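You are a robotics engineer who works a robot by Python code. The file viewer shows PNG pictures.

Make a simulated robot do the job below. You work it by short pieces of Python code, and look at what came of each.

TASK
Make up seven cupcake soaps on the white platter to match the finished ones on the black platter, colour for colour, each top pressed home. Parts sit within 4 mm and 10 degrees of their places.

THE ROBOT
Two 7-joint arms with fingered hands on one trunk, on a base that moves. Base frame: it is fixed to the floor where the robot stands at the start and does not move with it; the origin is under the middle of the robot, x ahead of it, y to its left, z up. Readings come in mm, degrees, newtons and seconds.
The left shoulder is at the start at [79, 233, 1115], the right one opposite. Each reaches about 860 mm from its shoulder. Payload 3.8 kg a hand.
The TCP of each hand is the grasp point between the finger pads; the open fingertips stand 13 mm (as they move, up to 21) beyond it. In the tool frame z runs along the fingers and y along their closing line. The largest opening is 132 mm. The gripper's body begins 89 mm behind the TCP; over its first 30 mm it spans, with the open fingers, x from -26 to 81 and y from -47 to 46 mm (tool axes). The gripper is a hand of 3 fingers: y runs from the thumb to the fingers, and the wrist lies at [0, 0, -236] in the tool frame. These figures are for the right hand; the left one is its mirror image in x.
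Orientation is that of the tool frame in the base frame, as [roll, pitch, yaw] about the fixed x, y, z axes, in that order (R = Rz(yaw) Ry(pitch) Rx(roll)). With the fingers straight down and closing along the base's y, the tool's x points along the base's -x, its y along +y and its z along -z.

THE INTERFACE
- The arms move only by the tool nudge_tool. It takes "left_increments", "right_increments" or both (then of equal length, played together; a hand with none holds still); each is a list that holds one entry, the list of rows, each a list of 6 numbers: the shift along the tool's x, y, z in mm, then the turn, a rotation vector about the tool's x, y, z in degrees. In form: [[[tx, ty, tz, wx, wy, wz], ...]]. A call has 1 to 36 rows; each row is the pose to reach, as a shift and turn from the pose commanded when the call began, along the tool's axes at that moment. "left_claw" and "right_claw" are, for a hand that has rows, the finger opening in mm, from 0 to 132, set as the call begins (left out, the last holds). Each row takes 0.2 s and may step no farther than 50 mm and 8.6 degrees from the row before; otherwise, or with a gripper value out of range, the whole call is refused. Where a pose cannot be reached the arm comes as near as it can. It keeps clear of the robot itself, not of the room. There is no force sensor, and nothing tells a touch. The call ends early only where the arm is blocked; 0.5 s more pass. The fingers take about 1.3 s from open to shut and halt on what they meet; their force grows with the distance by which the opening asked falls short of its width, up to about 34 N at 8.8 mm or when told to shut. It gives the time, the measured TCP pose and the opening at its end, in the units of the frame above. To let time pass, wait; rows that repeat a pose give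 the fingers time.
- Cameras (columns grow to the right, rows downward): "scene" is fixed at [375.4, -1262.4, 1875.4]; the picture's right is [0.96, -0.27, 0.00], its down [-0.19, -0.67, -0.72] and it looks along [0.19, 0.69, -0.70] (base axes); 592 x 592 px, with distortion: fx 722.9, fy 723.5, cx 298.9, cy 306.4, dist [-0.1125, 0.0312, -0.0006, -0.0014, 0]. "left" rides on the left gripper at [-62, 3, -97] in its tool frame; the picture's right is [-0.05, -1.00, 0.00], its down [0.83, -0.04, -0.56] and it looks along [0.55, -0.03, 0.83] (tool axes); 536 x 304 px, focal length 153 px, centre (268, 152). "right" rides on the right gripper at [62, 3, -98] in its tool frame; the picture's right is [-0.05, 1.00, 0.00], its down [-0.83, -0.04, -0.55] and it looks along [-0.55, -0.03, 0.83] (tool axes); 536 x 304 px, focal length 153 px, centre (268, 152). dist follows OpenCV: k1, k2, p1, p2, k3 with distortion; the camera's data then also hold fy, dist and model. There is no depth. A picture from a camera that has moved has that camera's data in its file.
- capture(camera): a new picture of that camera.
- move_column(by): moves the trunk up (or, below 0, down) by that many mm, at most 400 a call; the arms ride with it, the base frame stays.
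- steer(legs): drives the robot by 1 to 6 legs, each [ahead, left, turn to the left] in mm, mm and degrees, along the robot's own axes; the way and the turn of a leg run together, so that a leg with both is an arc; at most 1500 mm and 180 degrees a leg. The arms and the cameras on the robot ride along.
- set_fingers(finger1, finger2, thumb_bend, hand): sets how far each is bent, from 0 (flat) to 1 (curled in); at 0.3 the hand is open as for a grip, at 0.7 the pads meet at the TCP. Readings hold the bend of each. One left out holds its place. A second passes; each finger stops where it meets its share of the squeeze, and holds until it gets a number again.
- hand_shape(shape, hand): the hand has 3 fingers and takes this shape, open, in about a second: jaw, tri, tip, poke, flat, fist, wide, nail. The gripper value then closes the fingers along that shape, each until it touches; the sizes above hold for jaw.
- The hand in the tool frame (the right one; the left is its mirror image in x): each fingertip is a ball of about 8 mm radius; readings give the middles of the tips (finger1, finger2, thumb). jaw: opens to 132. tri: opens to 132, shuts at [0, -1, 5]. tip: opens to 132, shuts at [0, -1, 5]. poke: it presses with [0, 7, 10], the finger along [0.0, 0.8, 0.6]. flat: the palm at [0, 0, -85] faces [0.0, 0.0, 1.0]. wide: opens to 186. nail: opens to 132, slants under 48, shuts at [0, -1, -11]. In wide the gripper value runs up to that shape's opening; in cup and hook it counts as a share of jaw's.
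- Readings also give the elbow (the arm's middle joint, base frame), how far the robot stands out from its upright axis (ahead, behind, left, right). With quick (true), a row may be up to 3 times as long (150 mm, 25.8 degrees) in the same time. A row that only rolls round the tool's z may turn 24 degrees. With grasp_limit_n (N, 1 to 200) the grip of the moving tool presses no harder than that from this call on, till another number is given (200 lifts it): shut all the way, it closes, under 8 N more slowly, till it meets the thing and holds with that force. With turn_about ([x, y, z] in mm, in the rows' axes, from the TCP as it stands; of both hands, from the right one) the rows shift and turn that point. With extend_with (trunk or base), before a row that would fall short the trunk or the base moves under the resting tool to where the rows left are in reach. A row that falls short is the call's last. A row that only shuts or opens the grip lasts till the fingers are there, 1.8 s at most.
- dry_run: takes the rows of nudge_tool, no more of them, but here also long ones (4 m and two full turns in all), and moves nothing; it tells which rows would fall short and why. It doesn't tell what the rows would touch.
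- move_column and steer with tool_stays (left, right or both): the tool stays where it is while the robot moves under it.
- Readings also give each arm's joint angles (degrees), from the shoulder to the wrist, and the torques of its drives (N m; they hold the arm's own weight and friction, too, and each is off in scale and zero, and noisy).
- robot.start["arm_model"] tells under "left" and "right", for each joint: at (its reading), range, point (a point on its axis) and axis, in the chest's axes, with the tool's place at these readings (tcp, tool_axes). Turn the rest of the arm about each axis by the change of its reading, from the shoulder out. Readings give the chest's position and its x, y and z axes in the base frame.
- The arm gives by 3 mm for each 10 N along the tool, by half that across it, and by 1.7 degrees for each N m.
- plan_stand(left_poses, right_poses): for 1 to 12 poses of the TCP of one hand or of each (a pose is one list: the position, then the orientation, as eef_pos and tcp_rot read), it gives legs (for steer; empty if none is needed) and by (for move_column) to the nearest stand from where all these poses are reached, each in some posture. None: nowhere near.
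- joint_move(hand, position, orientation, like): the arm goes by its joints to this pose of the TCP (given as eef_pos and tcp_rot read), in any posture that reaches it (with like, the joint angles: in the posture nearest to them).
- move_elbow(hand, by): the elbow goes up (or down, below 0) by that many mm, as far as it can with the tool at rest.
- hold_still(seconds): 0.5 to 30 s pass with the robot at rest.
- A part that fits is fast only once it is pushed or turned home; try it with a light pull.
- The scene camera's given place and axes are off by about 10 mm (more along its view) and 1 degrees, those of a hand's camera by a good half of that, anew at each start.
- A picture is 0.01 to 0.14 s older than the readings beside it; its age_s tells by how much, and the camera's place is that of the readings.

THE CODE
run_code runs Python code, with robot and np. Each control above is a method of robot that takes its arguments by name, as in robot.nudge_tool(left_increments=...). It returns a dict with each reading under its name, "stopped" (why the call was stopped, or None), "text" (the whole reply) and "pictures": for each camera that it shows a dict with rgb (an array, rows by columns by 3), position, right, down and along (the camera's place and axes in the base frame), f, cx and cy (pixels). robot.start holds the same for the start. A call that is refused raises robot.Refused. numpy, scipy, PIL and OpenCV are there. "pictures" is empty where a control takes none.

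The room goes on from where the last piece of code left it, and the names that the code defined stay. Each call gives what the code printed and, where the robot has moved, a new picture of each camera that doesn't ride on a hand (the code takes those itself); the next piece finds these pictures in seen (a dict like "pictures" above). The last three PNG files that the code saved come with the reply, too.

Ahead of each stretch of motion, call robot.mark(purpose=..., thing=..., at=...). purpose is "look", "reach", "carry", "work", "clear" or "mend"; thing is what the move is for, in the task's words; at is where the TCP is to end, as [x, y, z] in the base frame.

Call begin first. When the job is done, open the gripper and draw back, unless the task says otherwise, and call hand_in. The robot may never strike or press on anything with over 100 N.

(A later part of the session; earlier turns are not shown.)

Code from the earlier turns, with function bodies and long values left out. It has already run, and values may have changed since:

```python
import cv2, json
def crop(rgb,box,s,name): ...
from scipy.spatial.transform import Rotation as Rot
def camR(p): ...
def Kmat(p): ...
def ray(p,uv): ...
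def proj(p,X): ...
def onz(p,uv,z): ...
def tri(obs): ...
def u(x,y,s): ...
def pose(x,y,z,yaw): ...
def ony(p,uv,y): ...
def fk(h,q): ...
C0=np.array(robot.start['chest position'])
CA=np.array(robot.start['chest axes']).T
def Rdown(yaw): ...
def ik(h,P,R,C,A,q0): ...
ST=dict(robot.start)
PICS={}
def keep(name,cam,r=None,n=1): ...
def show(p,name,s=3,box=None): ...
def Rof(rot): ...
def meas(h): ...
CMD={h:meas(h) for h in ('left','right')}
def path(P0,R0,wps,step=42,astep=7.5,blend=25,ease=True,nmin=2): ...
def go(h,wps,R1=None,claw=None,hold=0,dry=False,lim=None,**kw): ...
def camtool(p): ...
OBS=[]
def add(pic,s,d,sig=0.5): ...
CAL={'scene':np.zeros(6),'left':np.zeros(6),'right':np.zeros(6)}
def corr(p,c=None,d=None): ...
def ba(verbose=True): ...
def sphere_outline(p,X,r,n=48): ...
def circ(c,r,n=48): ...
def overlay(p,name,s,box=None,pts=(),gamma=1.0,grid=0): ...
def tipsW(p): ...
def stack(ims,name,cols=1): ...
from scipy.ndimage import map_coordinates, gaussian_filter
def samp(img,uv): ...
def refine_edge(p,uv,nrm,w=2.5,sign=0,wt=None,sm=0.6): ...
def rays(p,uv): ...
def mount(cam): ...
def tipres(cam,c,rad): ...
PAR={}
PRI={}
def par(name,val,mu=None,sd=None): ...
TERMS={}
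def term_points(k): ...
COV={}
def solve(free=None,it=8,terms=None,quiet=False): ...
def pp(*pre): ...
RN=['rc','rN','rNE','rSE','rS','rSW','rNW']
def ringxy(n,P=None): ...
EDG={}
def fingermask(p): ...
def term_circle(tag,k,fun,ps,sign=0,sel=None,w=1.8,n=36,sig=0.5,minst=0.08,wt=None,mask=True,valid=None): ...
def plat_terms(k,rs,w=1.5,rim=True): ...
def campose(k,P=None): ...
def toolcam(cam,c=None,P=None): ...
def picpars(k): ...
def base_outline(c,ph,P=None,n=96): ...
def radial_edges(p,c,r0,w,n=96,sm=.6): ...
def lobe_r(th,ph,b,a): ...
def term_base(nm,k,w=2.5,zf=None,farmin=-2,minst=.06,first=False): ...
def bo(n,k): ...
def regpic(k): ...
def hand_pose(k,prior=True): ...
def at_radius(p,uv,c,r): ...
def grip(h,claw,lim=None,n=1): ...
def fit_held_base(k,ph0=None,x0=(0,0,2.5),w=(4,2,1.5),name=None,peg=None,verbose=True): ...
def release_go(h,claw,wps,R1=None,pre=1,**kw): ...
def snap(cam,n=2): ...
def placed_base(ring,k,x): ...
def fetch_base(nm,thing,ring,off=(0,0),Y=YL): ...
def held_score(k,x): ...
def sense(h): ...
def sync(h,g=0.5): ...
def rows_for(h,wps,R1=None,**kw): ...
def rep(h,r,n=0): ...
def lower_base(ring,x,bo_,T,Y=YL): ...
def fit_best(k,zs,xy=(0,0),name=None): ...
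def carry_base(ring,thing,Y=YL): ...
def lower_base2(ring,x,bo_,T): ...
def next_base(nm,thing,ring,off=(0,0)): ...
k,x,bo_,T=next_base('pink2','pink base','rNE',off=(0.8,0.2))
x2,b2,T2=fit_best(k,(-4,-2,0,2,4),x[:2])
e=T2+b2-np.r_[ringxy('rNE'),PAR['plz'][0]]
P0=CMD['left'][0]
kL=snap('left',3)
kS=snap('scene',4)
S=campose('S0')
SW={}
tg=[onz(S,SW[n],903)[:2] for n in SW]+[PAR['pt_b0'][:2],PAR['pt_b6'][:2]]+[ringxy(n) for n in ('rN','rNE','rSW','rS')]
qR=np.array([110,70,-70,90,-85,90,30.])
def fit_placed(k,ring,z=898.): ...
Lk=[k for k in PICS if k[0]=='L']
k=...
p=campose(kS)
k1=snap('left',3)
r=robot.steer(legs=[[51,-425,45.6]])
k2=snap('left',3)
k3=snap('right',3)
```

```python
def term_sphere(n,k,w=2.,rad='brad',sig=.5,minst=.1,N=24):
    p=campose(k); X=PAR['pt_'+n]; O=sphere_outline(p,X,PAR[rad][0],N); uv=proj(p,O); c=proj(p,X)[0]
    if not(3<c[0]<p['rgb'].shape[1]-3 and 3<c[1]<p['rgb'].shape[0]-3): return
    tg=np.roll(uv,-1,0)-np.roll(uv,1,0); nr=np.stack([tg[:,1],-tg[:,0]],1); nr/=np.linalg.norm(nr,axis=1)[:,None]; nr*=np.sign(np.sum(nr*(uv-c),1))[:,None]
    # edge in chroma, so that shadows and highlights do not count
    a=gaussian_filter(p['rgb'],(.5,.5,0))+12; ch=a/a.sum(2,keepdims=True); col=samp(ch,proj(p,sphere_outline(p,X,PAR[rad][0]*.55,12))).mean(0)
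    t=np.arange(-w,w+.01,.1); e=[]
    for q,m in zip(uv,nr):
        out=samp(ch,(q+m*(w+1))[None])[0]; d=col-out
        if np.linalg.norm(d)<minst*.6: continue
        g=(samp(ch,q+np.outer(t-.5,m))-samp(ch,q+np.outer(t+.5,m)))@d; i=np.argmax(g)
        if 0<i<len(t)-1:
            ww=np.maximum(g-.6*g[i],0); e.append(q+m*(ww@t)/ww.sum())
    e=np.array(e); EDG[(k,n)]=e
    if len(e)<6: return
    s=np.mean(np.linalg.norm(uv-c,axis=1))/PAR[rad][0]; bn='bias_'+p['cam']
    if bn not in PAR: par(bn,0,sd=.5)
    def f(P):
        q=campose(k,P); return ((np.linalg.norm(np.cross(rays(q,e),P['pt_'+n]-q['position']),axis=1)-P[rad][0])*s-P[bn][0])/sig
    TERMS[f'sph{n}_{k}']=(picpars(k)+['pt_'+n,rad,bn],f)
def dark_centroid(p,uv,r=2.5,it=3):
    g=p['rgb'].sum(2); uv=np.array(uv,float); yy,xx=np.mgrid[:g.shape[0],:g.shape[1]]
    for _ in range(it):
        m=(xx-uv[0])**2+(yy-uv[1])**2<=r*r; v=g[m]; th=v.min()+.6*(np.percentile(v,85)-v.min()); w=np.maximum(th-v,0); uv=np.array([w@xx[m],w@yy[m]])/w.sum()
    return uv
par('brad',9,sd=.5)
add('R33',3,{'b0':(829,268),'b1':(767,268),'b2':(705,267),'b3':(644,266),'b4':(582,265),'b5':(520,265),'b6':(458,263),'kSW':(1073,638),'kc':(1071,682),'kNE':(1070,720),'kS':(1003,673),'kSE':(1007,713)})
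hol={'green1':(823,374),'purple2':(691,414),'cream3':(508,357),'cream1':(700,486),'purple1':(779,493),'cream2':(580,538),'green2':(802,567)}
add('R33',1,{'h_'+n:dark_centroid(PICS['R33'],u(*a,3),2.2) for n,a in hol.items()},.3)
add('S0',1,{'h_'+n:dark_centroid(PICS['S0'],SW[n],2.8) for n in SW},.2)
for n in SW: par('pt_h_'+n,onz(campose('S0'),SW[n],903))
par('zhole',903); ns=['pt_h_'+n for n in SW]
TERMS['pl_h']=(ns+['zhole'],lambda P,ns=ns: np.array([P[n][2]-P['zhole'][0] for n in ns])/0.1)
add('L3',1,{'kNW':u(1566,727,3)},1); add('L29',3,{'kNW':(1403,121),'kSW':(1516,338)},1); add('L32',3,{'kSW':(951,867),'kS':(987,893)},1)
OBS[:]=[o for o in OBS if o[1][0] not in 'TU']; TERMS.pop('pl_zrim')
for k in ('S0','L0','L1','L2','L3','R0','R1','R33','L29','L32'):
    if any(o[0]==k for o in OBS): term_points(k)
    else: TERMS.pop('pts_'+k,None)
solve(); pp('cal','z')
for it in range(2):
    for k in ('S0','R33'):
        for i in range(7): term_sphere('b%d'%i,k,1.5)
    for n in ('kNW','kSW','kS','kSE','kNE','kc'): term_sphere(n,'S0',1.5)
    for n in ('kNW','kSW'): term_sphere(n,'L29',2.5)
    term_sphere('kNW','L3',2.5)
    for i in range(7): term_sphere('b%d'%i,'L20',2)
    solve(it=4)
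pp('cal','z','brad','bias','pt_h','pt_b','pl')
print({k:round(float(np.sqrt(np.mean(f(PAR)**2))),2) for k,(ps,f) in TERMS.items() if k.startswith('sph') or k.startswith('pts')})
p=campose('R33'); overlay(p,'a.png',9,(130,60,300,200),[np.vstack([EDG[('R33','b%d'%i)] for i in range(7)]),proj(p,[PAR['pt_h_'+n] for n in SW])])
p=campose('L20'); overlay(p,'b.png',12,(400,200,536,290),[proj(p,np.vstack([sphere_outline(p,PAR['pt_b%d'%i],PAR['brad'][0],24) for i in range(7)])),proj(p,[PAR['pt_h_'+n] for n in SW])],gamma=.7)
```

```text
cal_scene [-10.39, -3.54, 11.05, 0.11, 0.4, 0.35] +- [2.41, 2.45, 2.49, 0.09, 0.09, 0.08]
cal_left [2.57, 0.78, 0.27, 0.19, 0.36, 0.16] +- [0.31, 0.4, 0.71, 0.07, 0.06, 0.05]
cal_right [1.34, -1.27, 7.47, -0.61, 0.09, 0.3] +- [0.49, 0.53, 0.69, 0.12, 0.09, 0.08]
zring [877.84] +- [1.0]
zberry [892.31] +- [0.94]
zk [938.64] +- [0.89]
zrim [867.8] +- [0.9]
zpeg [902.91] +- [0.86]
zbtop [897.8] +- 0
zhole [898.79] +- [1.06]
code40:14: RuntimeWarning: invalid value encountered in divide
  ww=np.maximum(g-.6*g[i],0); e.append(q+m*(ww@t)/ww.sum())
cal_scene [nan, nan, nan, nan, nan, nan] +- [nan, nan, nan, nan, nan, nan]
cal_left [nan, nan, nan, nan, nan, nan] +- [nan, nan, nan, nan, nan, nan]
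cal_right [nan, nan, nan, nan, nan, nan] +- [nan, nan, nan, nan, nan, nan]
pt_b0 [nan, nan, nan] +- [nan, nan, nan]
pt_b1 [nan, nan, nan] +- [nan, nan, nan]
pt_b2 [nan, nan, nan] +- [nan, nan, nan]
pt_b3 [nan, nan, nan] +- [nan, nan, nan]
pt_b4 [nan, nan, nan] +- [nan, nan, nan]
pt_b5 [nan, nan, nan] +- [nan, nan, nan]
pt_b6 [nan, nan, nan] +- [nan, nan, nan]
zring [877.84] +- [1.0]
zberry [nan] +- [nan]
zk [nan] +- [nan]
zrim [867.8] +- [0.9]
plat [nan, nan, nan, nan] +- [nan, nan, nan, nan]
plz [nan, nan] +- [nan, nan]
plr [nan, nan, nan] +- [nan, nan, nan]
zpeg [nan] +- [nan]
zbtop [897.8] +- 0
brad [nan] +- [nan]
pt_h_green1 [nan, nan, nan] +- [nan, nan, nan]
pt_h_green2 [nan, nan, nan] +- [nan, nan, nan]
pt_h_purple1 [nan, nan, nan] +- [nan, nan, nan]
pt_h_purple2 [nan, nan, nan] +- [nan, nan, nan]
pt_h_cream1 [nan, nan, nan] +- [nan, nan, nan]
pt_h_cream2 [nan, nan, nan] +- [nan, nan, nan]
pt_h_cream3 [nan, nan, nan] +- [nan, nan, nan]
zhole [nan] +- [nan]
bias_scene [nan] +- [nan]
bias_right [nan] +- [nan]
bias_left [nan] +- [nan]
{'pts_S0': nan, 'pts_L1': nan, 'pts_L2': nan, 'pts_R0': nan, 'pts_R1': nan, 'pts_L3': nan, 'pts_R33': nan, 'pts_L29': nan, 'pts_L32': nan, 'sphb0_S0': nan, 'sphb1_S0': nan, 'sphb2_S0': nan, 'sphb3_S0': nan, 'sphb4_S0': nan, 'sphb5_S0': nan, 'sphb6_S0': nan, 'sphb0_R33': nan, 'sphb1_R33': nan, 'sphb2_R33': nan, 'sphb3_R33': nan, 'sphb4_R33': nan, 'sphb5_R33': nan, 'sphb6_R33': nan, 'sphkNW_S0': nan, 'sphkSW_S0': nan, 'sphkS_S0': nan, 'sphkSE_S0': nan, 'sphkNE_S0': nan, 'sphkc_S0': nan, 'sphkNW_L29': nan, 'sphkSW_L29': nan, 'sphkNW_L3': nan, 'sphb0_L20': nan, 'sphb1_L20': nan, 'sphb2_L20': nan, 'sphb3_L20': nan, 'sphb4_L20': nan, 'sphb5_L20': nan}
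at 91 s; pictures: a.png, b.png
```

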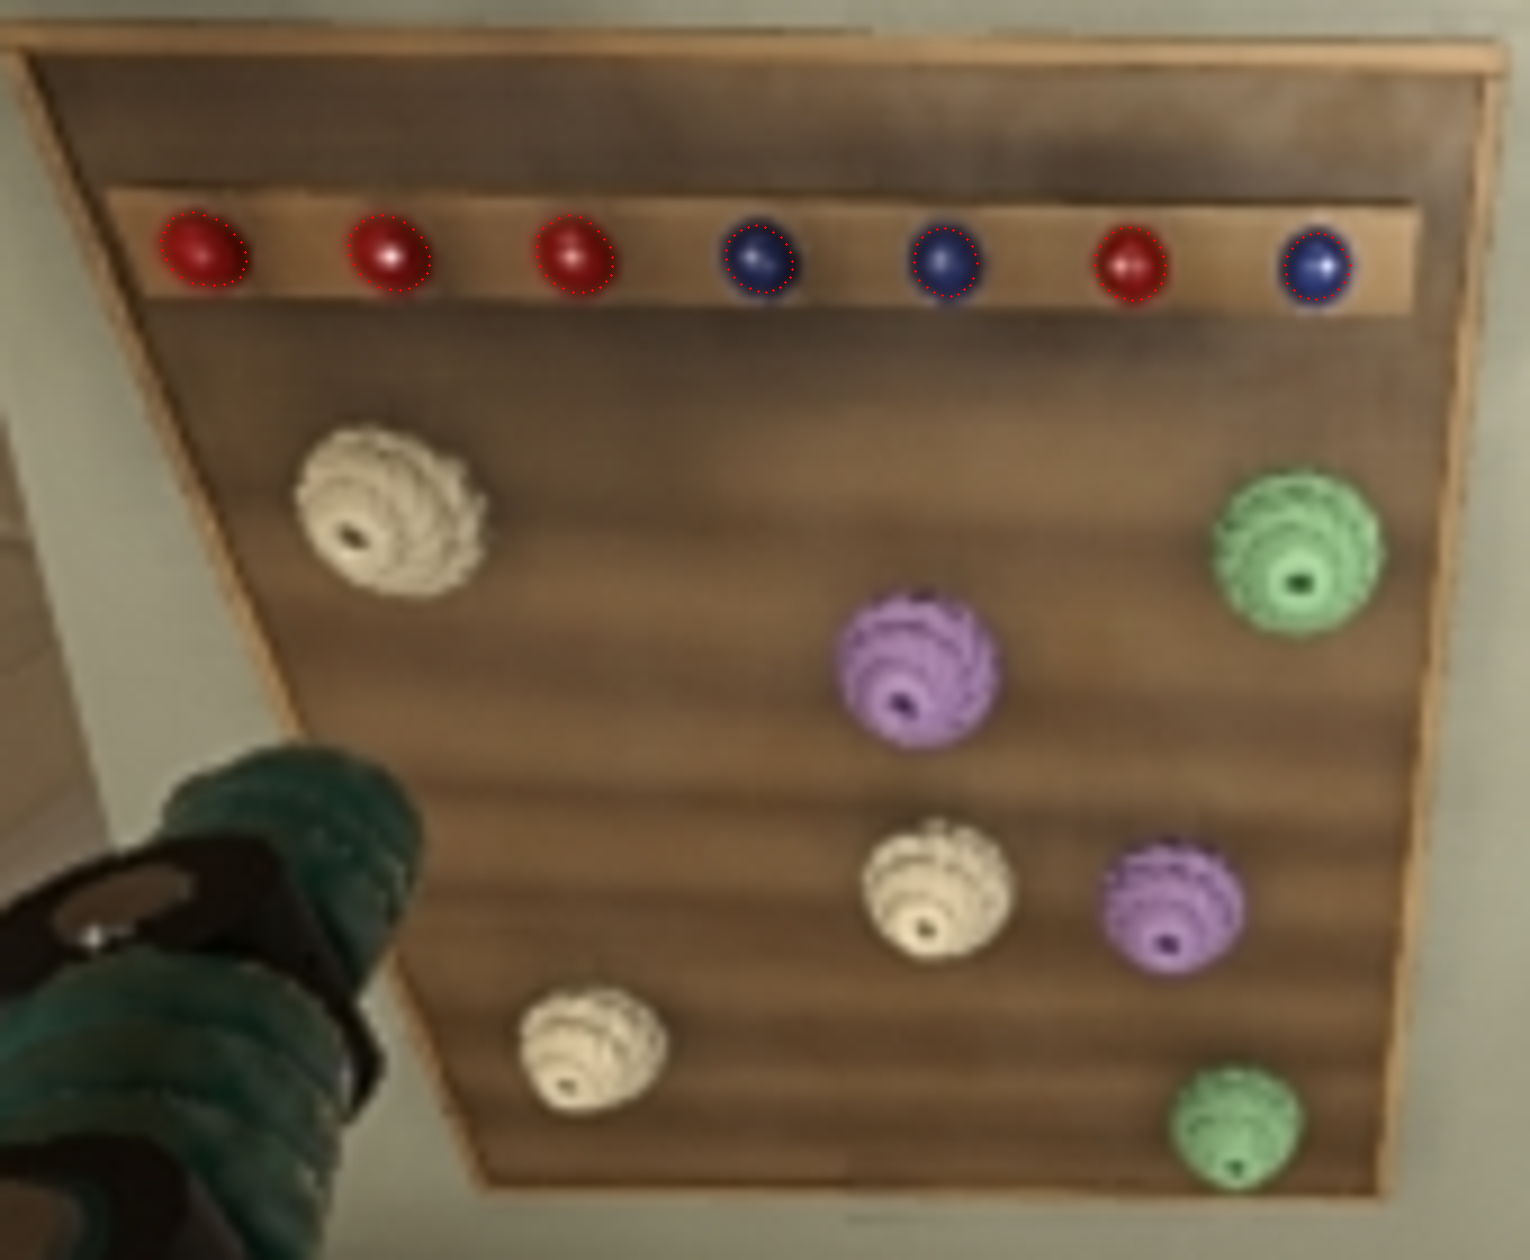

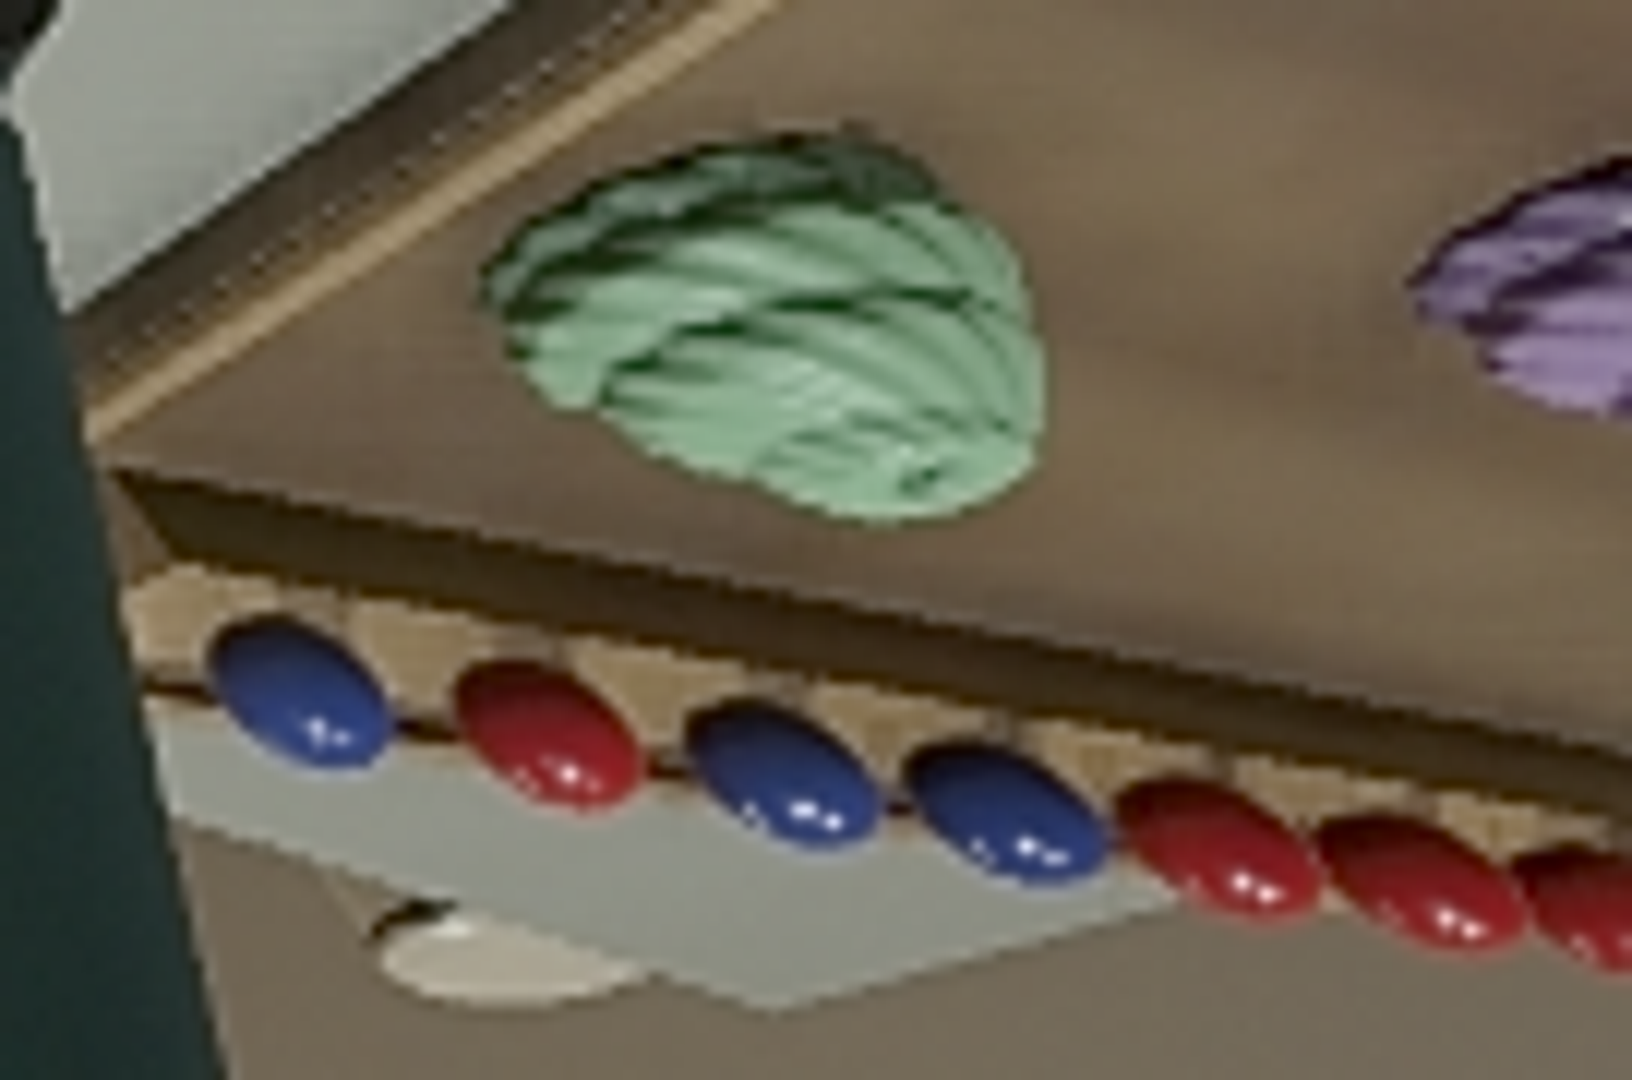

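```python
init={'cal_scene':[-10.39,-3.54,11.05,.11,.4,.35],'cal_left':[2.57,.78,.27,.19,.36,.16],'cal_right':[1.34,-1.27,7.47,-.61,.09,.3],'zberry':892.3,'zk':938.6,'zpeg':902.9,'zhole':898.8,
'plat':[593.65,-35.7,87.97,85.41],'plz':[873.89,882.39],'plr':[124.5,18.13,21.64],'bshape':[25.29,2.64,894.09],
'B_brown1':[797.52,365.36,24.58],'B_brown2':[779.42,274.15,14.89],'B_pink1':[629.49,414.22,10.78],'B_orange':[645.11,522.95,33.49],
'pt_kNE':[963.19,-41.91,939],'pt_kNW':[811.66,-39.92,939],'pt_kS':[885.5,-171.3,939],'pt_kSE':[962.57,-129.62,939],'pt_kSW':[809.7,-127,939],'pt_kc':[887.8,-85.1,939]}
for n,v in init.items(): PAR[n]=np.atleast_1d(np.array(v,float))
for n in ('brown1','brown2','pink1','orange'): PAR['pt_p_'+n]=np.r_[PAR['B_'+n][:2],902.9]
for i,a in enumerate([(510.9,-470.4),(520.5,-513.8),(529.6,-557.2),(539,-601.8),(547.8,-645.7),(557.2,-689.7),(566.1,-734.2)]): PAR['pt_b%d'%i]=np.r_[a,892.3]
for n in PAR:
    if np.isnan(PAR[n]).any() and n in PRI: PAR[n]=PRI[n][0].copy()
for c in CAL: CAL[c]=PAR['cal_'+c]
for n in SW: PAR['pt_h_'+n]=onz(campose('S0'),SW[n],898.8)
print([n for n in PAR if np.isnan(PAR[n]).any()])
for k in [k for k in TERMS if k.startswith('sph')]: TERMS.pop(k)
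_solve=solve
def solve(**kw):
    bad=[k for k,(ps,f) in TERMS.items() if np.isnan(f(PAR)).any()]
    for k in bad: print('drop',k); TERMS.pop(k)
    old={n:v.copy() for n,v in PAR.items()}
    try:
        _solve(**kw); assert not any(np.isnan(v).any() for v in PAR.values())
    except BaseException:
        PAR.update(old); raise
def term_sphere(n,k,w=2.,rad='brad',sig=.6,minst=.1,N=20):
    p=campose(k); X=PAR['pt_'+n]; uv,e=sphere_edges(p,X,PAR[rad][0],w,N); EDG[(k,n)]=e
    if len(e)<8: return
    s=np.mean(np.linalg.norm(uv-uv.mean(0),axis=1))/PAR[rad][0]; bn='bias_'+k+n
    if bn not in PAR: par(bn,0,sd=.35)
    def f(P):
        q=campose(k,P); return ((np.linalg.norm(np.cross(rays(q,e),P['pt_'+n]-q['position']),axis=1)-P[rad][0])*s-P[bn][0])/sig
    TERMS[f'sph{n}_{k}']=(picpars(k)+['pt_'+n,rad,bn],f)
def sphere_edges(p,X,r,w=2.,N=20,mind=.06):
    uv=proj(p,sphere_outline(p,X,r,N)); c=proj(p,X)[0]; H,W=p['rgb'].shape[:2]
    tg=np.roll(uv,-1,0)-np.roll(uv,1,0); nr=np.stack([tg[:,1],-tg[:,0]],1); nr/=np.linalg.norm(nr,axis=1)[:,None]; nr*=np.sign(np.sum(nr*(uv-c),1))[:,None]
    a=gaussian_filter(p['rgb'],(.5,.5,0))+12; ch=a/a.sum(2,keepdims=True); col=np.median(samp(ch,proj(p,sphere_outline(p,X,r*.6,12))),0)
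    t=np.arange(-w,w+.01,.1); e=[]
    for q,m in zip(uv,nr):
        if not(w+1<q[0]<W-w-2 and w+1<q[1]<H-w-2): continue
        d=col-samp(ch,(q+m*(w+1))[None])[0]
        if np.linalg.norm(d)<mind: continue
        g=(samp(ch,q+np.outer(t-.5,m))-samp(ch,q+np.outer(t+.5,m)))@d; i=np.argmax(g)
        if 0<i<len(t)-1 and g[i]>1e-4:
            ww=np.maximum(g-.6*g[i],0); e.append(q+m*(ww@t)/ww.sum())
    return uv,np.array(e).reshape(-1,2)
add('L20',1,{'h_green1':np.array(u(920,477,12))+[400,200]},.5); term_points('L20')
plat_terms('L20',[]);
solve()
for it in range(2):
    for k in ('S0','R33'):
        for i in range(7): term_sphere('b%d'%i,k,1.5)
    for n in ('kNW','kSW','kS','kSE','kNE','kc'): term_sphere(n,'S0',1.5)
    for n in ('kNW','kSW'): term_sphere(n,'L29',2.5)
    term_sphere('kNW','L3',2.5)
    for i in range(4): term_sphere('b%d'%i,'L20',2)
    solve(it=4)
pp('cal','z','brad','pt_h','pt_b','pl','int')
print({k:round(float(np.sqrt(np.mean(f(PAR)**2))),2) for k,(ps,f) in TERMS.items() if k.startswith('sph') or k.startswith('pts')})
p=campose('L20'); overlay(p,'b.png',10,(400,200,536,290),[proj(p,np.vstack([sphere_outline(p,PAR['pt_b%d'%i],PAR['brad'][0],24) for i in range(7)])),proj(p,[PAR['pt_h_'+n] for n in SW]),proj(p,circ(np.r_[PAR['pt_h_green1'][:2],873],25)),proj(p,circ(np.r_[PAR['pt_h_green1'][:2],884],22))],gamma=.7)
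```

```text
[]
cal_scene [-10.67, -1.41, 11.44, 0.03, 0.39, 0.32] +- [1.95, 2.14, 2.05, 0.08, 0.07, 0.07]
cal_left [2.55, 0.78, 0.18, 0.24, 0.34, 0.15] +- [0.3, 0.4, 0.68, 0.07, 0.05, 0.05]
cal_right [1.26, -1.19, 7.55, -0.6, 0.07, 0.24] +- [0.48, 0.52, 0.68, 0.11, 0.08, 0.07]
pt_b0 [510.98, -469.13, 891.7] +- [0.53, 0.55, 0.81]
pt_b1 [520.15, -513.06, 891.24] +- [0.56, 0.59, 0.82]
pt_b2 [529.08, -557.13, 891.71] +- [0.6, 0.62, 0.82]
pt_b3 [538.1, -601.2, 891.69] +- [0.63, 0.66, 0.83]
pt_b4 [547.0, -645.2, 891.61] +- [0.69, 0.7, 0.83]
pt_b5 [556.16, -689.17, 891.61] +- [0.73, 0.74, 0.83]
pt_b6 [565.11, -733.25, 891.58] +- [0.77, 0.79, 0.83]
zring [877.84] +- [1.0]
zberry [891.61] +- [0.81]
zk [938.87] +- [0.78]
zrim [867.8] +- [0.9]
plat [593.55, -35.66, 87.98, 85.38] +- [0.3, 0.26, 0.1, 0.07]
plz [873.8, 882.34] +- [0.74, 0.75]
plr [124.49, 18.12, 21.62] +- [0.12, 0.07, 0.11]
int_left [0.01, -0.63, -0.46] +- [0.14, 0.2, 0.25]
int_right [0.11, -0.86, -0.51] +- [0.14, 0.26, 0.32]
zpeg [902.97] +- [0.85]
zbtop [897.8] +- 0
brad [8.48] +- [0.09]
pt_h_green1 [588.52, -454.65, 897.78] +- [0.59, 0.66, 0.85]
pt_h_green2 [812.56, -423.89, 897.78] +- [0.78, 0.8, 0.86]
pt_h_purple1 [718.26, -466.4, 897.78] +- [0.71, 0.74, 0.86]
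pt_h_purple2 [649.27, -556.55, 897.78] +- [0.71, 0.73, 0.86]
pt_h_cream1 [728.82, -542.7, 897.78] +- [0.77, 0.76, 0.86]
pt_h_cream2 [824.14, -657.16, 897.78] +- [0.97, 0.85, 0.86]
pt_h_cream3 [631.11, -703.53, 897.79] +- [0.81, 0.8, 0.86]
zhole [897.78] +- [0.85]
{'pts_S0': 0.56, 'pts_L1': 2.27, 'pts_L2': 0.92, 'pts_R0': 0.58, 'pts_R1': 0.37, 'pts_L3': 1.16, 'pts_R33': 0.37, 'pts_L29': 0.96, 'pts_L32': 0.45, 'pts_L20': 1.06, 'sphb0_S0': 0.22, 'sphb1_S0': 0.15, 'sphb2_S0': 0.19, 'sphb3_S0': 0.21, 'sphb4_S0': 0.12, 'sphb5_S0': 0.15, 'sphb6_S0': 0.17, 'sphb0_R33': 0.22, 'sphb1_R33': 0.21, 'sphb2_R33': 0.19, 'sphb3_R33': 0.23, 'sphb4_R33': 0.15, 'sphb5_R33': 0.12, 'sphb6_R33': 0.15, 'sphkNW_S0': 0.36, 'sphkSW_S0': 0.45, 'sphkS_S0': 0.32, 'sphkSE_S0': 0.32, 'sphkNE_S0': 0.18, 'sphkc_S0': 0.5, 'sphkNW_L29': 0.39, 'sphkSW_L29': 0.48, 'sphkNW_L3': 0.61, 'sphb0_L20': 0.49, 'sphb1_L20': 0.53, 'sphb2_L20': 0.75, 'sphb3_L20': 0.99}
at 91 s; pictures: b.png
```

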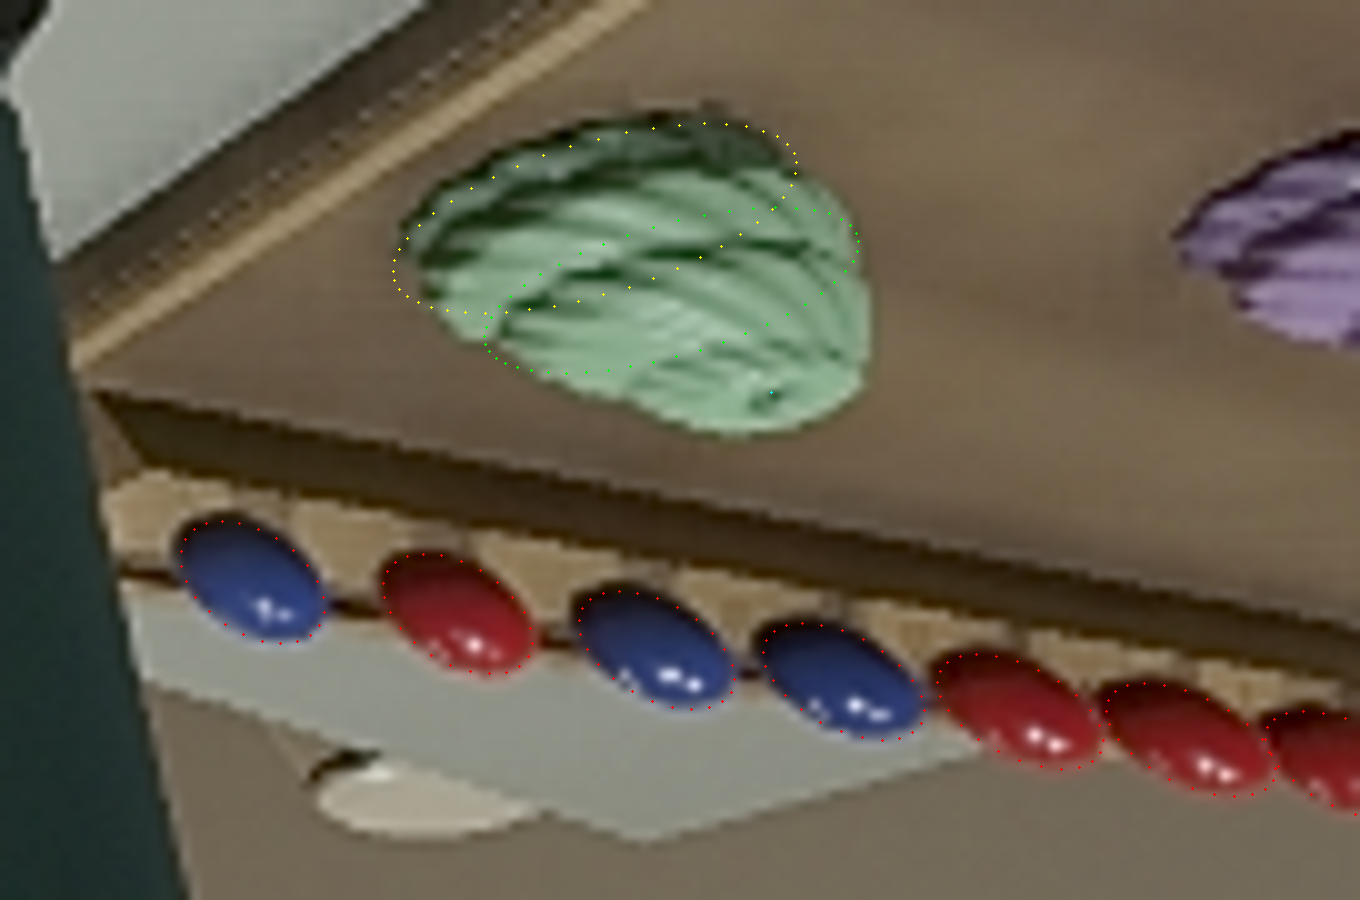

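```python
def greenness(a): a=a+8; return a[...,1]/a[...,0]
prof={}
for k in ('L20','L15','L26','L29','S0','R33'):
    p=campose(k); g=greenness(p['rgb'])[...,None].repeat(3,2); c=PAR['pt_h_green1']; out=[]
    for z in np.arange(868,906,2.):
        best=0
        for r in np.arange(1,30,.25):
            v=samp(g,proj(p,circ([c[0],c[1],z],r,72)))[:,0]
            if (v>1.0).mean()>=.9: best=r
        out.append(best)
    prof[k]=out; print(k,out)
print(np.arange(868,906,2.))
ims=[]
for k,s in (('L15',12),('L26',14),('L3',14),('S0',18)):
    p=campose(k); c=proj(p,np.r_[PAR['pt_h_green1'][:2],885])[0]; h=330//s; w=420//s
    ims.append(overlay(p,None,s,(c[0]-w,c[1]-h,c[0]+w,c[1]+h),[proj(p,circ(np.r_[PAR['pt_h_green1'][:2],z],r,36)) for z,r in ((870,24),(880,22),(890,17),(901,7))],gamma=.7))
stack(ims,'a.png',2)
```

```text
L20 [np.float64(18.75), np.float64(21.75), np.float64(23.25), np.float64(23.75), np.float64(23.75), np.float64(24.0), np.float64(23.75), np.float64(23.0), np.float64(21.75), np.float64(20.5), np.float64(19.75), np.float64(18.25), np.float64(16.25), np.float64(14.5), np.float64(13.0), np.float64(10.5), np.float64(7.0), 0, 0]
L15 [np.float64(19.25), np.float64(22.0), np.float64(23.25), np.float64(23.25), np.float64(23.75), np.float64(24.0), np.float64(23.5), np.float64(23.0), np.float64(21.75), np.float64(20.5), np.float64(19.5), np.float64(18.0), np.float64(16.25), np.float64(14.5), np.float64(12.5), np.float64(10.5), np.float64(5.75), 0, 0]
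L26 [np.float64(21.5), np.float64(22.5), np.float64(23.75), np.float64(24.0), np.float64(24.5), np.float64(24.0), np.float64(23.0), np.float64(22.0), np.float64(21.0), np.float64(20.0), np.float64(19.0), np.float64(17.25), np.float64(15.75), np.float64(13.75), np.float64(12.0), np.float64(8.75), np.float64(2.75), 0, 0]
L29 [np.float64(29.75), np.float64(29.75), np.float64(29.75), np.float64(29.75), np.float64(29.75), np.float64(29.75), np.float64(29.75), np.float64(29.75), np.float64(29.75), np.float64(29.75), np.float64(29.75), np.float64(29.75), np.float64(28.75), np.float64(27.5), np.float64(26.5), np.float64(25.0), np.float64(23.75), np.float64(22.5), np.float64(21.0)]
S0 [np.float64(20.25), np.float64(21.75), np.float64(23.0), np.float64(23.5), np.float64(23.75), np.float64(23.5), np.float64(23.25), np.float64(22.5), np.float64(21.75), np.float64(20.5), np.float64(19.0), np.float64(17.75), np.float64(16.25), np.float64(14.5), np.float64(13.0), np.float64(11.25), np.float64(9.75), np.float64(8.0), np.float64(6.25)]
R33 [np.float64(21.75), np.float64(22.5), np.float64(23.0), np.float64(23.75), np.float64(24.25), np.float64(24.25), np.float64(24.0), np.float64(23.25), np.float64(22.5), np.float64(21.5), np.float64(20.5), np.float64(19.5), np.float64(18.75), np.float64(17.75), np.float64(16.75), np.float64(16.0), np.float64(15.0), np.float64(14.0), np.float64(13.0)]
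[868. 870. 872. 874. 876. 878. 880. 882. 884. 886. 888. 890. 892. 894. 896. 898. 900. 902. 904.]
at 91 s; pictures: a.png
```

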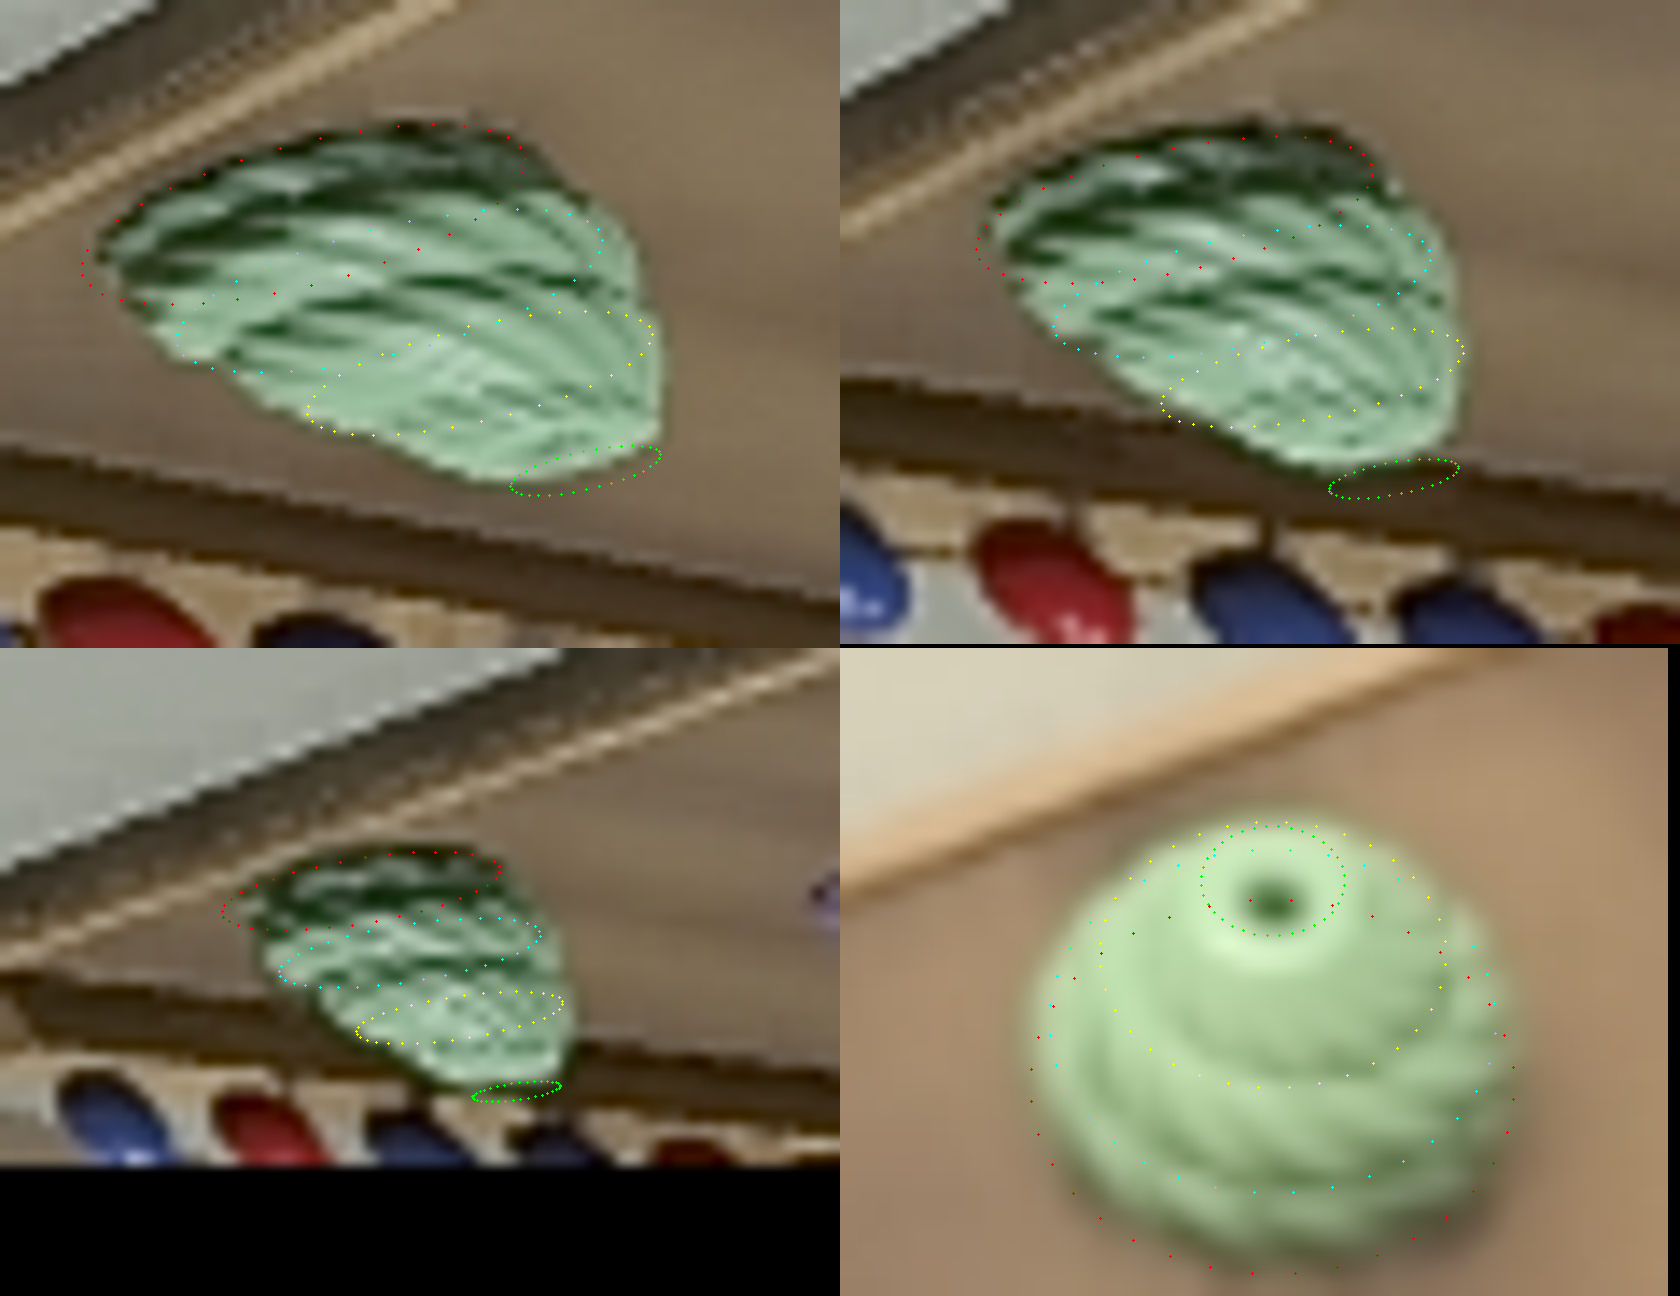

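```python
def term_pbase(ring,k,w=1.8,minst=.07,occl=None):
    key='B_'+ring; p=campose(k); x,y,ph=PAR[key]; c=np.array([x,y,PAR['zbtop'][0]]); t=np.linspace(0,2*np.pi,100,endpoint=False)
    if (c-p['position'])@p['along']<30: return
    b,a=PAR['bshape'][:2]
    e,st,s,t=radial_edges(p,c,lobe_r(t,ph,b,a),w,100)
    d=c-p['position']; ang=np.degrees(np.arctan2(np.linalg.norm(d[:2]),-d[2]))
    ok=(st>minst)
    if ang>30: ok&=np.cos(t-np.arctan2(d[1],d[0]))>-.25
    if p['cam']!='scene':
        m=fingermask(p) if occl is None else (fingermask(p)|occl); ii=np.clip(np.round(e).astype(int),0,[535,303]); ok&=~m[ii[:,1],ii[:,0]]
    e=e[ok]; s=s[ok]; EDG[(k,key)]=e
    if len(e)<15: TERMS.pop(f'{key}_{k}',None); return
    sg=.9*max(1,1.2/np.median(s))**.5; bn='bias_'+k+ring
    if bn not in PAR: par(bn,0,sd=.25)
    def f(P):
        q=campose(k,P); v=rays(q,e); Y=q['position']+v*((P['zbtop'][0]-q['position'][2])/v[:,2])[:,None]; D=Y[:,:2]-P[key][:2]
        return ((np.linalg.norm(D,axis=1)-lobe_r(np.arctan2(D[:,1],D[:,0]),P[key][2],*P['bshape'][:2]))*s-P[bn][0])/sg
    TERMS[f'{key}_{k}']=(picpars(k)+[key,'bshape','zbtop',bn],f)
for n,ph in dict(rc=32.4,rN=2.3,rNE=17.1,rSE=18.5,rS=11.5,rSW=10.6,rNW=27.).items():
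    par('B_'+n,np.r_[ringxy(n),ph]); TERMS['seat'+n]=(['B_'+n,'plat'],lambda P,n=n:(P['B_'+n][:2]-ringxy(n,P))/.7)
since=dict(rSE=7,rNW=12,rSW=15,rc=20,rS=23,rN=26,rNE=29)
heldmask=np.zeros((304,536),np.uint8); cv2.circle(heldmask,(266,146),48,1,-1); heldmask=heldmask>0
for it in range(2):
    for k in ('L7','L9','L12','L15','L20','L23','L26','L29','L31','L32','S30','R33'):
        for n in RN:
            if int(k[1:])>=since[n]: term_pbase(n,k,occl=heldmask if k in('L9','L12','L15','L20','L23','L26') else None)
    for k,rs in (('L7',['rNE','rS','rSW']),('L12',['rc','rS']),('L15',['rN']),('L23',['rNE']),('L26',[]),('L29',[]),('L31',[]),('L32',[]),('R33',[]),('L20',[])): plat_terms(k,rs)
    solve(it=3)
pp('cal','z','pl','bs','pt_h')
for n in RN: print(n,PAR['B_'+n],PAR['B_'+n][:2]-ringxy(n),COV['B_'+n],[k[len(n)+3:]+':%.1f'%np.sqrt(np.mean(f(PAR)**2)) for k,(ps,f) in TERMS.items() if k.startswith('B_'+n+'_')])
def pbo(n,k): return proj(campose(k),base_outline(np.r_[PAR['B_'+n][:2],PAR['zbtop'][0]],PAR['B_'+n][2],n=60)[0])
p=campose('L20'); overlay(p,'a.png',8,(25,20,205,170),[np.vstack([pbo(n,'L20') for n in ('rc','rNW')]),proj(p,[np.r_[PAR['B_'+n][:2],PAR['zbtop'][0]+dz] for n in ('rc','rNW') for dz in (0,5,10)])],gamma=.8)
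```

```text
cal_scene [-10.04, -1.47, 9.94, 0.04, 0.42, 0.32] +- [1.74, 1.82, 1.8, 0.07, 0.07, 0.06]
cal_left [2.28, 0.8, 0.4, 0.22, 0.31, 0.16] +- [0.25, 0.38, 0.63, 0.05, 0.04, 0.04]
cal_right [1.27, -1.06, 7.41, -0.65, 0.03, 0.27] +- [0.46, 0.51, 0.66, 0.1, 0.07, 0.06]
zring [877.84] +- [1.0]
zberry [891.05] +- [0.75]
zk [938.76] +- [0.74]
zrim [867.8] +- [0.9]
plat [593.58, -35.11, 88.07, 85.39] +- [0.23, 0.21, 0.08, 0.05]
plz [873.05, 881.77] +- [0.69, 0.7]
plr [124.65, 18.24, 21.71] +- [0.09, 0.06, 0.09]
bshape [25.25, 2.59, 894.16] +- [0.07, 0.07, 0.75]
zpeg [902.88] +- [0.79]
zbtop [899.28] +- [0.69]
pt_h_green1 [588.6, -454.64, 897.16] +- [0.55, 0.6, 0.8]
pt_h_green2 [812.93, -423.85, 897.16] +- [0.73, 0.74, 0.81]
pt_h_purple1 [718.52, -466.41, 897.16] +- [0.66, 0.68, 0.81]
pt_h_purple2 [649.46, -556.69, 897.16] +- [0.65, 0.66, 0.8]
pt_h_cream1 [729.11, -542.82, 897.16] +- [0.71, 0.69, 0.8]
pt_h_cream2 [824.6, -657.44, 897.16] +- [0.87, 0.77, 0.8]
pt_h_cream3 [631.32, -703.89, 897.17] +- [0.73, 0.72, 0.8]
zhole [897.16] +- [0.8]
rc [593.7 -35.4  32.7] [ 0.2 -0.3] [0.3 0.2 0.4] ['L20:0.4', 'L23:0.3', 'L26:0.2', 'L29:0.2', 'L31:0.4', 'L32:0.3', 'S30:0.3', 'R33:0.5']
rN [600.7  52.3   2.7] [-0.  -0.4] [0.4 0.4 1.4] ['L29:0.2', 'L31:0.3', 'L32:0.3', 'S30:0.2', 'R33:0.4']
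rNE [672.9   2.9  16.9] [-0.3  0.3] [0.3 0.3 0.9] ['L29:0.4', 'L31:0.3', 'L32:0.4', 'S30:0.2']
rSE [666.2 -85.   18.4] [0.1 0.1] [0.3 0.3 0.3] ['L7:0.2', 'L15:0.3', 'L20:0.3', 'L23:0.3', 'L26:0.3', 'L31:0.2', 'L32:0.1', 'S30:0.2']
rS [ 587.2 -122.5   12.5] [0.7 0.4] [0.3 0.3 1. ] ['L23:0.4', 'L26:0.3', 'L29:0.2', 'L31:0.3', 'L32:0.3', 'S30:0.3']
rSW [513.7 -73.1  11.1] [-0.3 -0.2] [0.3 0.3 1. ] ['L15:0.2', 'L23:0.2', 'L29:0.2', 'L31:0.3', 'L32:0.3', 'S30:0.3', 'R33:0.3']
rNW [521.4  15.   26.6] [0.3 0.1] [0.3 0.2 0.3] ['L12:0.4', 'L20:0.4', 'L23:0.5', 'L26:0.2', 'L29:0.4', 'L31:0.4', 'L32:0.1', 'S30:0.2', 'R33:0.2']
at 91 s; pictures: a.png
```

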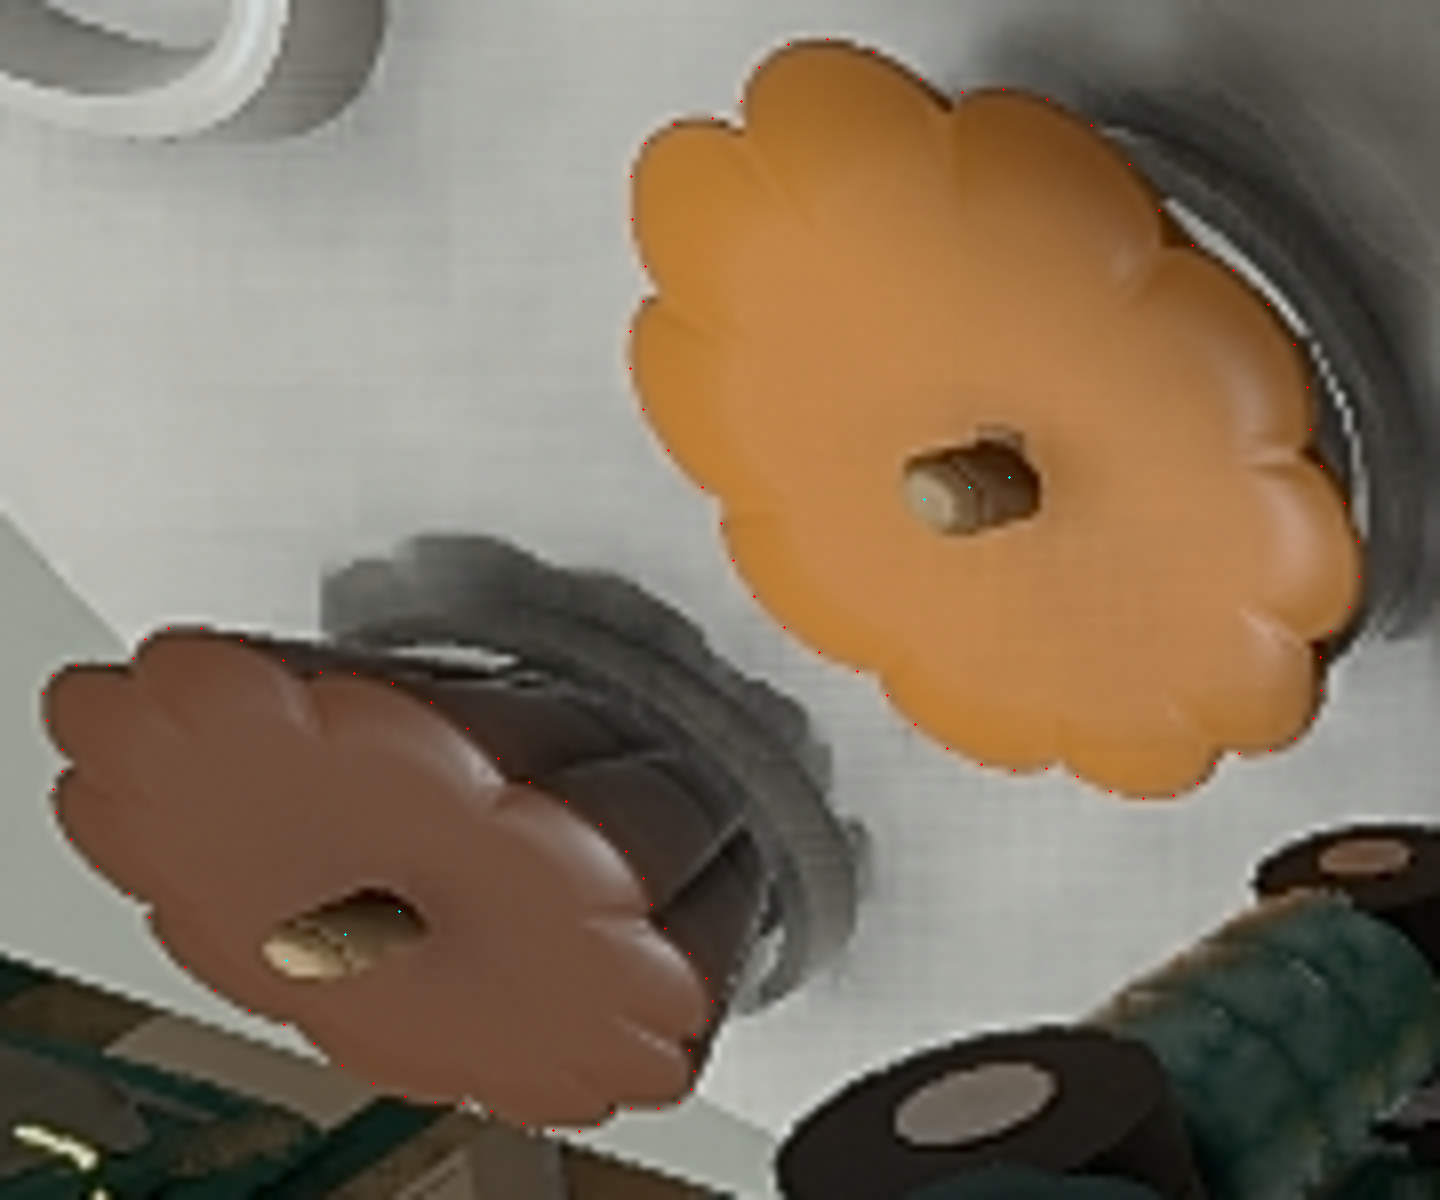

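```python
YR=Rdown(265.4)
c=PAR['pt_h_green1']
go('right',[[c[0],c[1],975],[c[0],c[1],912]],YR,turn=(0,.85),dry=True)
robot.mark(purpose='reach',thing='green top',at=[c[0],c[1],883])
go('right',[[c[0],c[1],975],[c[0],c[1],912]],YR,turn=(0,.85),claw=68)
print(ST['right_fingertips'])
k=snap('right',3); p=campose(k); print(k)
overlay(p,'a.png',3,None,[proj(p,[PAR['pt_h_'+n] for n in SW]),proj(p,np.vstack([sphere_outline(p,X,7.8) for X in tipsW(p)])),proj(p,np.vstack([sphere_outline(p,PAR['pt_b%d'%i],8.5) for i in range(2)])),np.vstack([pbo(n,k) for n in RN])],gamma=.8)
overlay(p,'b.png',10,(200,90,340,190),[proj(p,[PAR['pt_h_'+n] for n in SW]),proj(p,np.vstack([sphere_outline(p,X,7.8) for X in tipsW(p)]))])
```

```text
13 every row is in reach
right fingertips at the last pose, as now bent (base frame): [[514.0, -460.0, 907.0], [516.0, -436.0, 907.0], [664.0, -460.0, 908.0]]
t=93.8 n=13 stop=None P=[ 591.2 -454.2  911.7] err=[ 2.6  0.4 -0.3] rerr=[-0.03, 0.03, -0.11] open=68.9 q=[50.1, 105.6, -22.0, 132.3, -77.1, 83.0, 69.3] trunk=79.0
[[12.8, 41.9, 6.0], [-11.9, 43.1, 5.0], [-0.2, -43.0, 4.1]]
R34
at 94 s; pictures: scene, a.png, b.png
```

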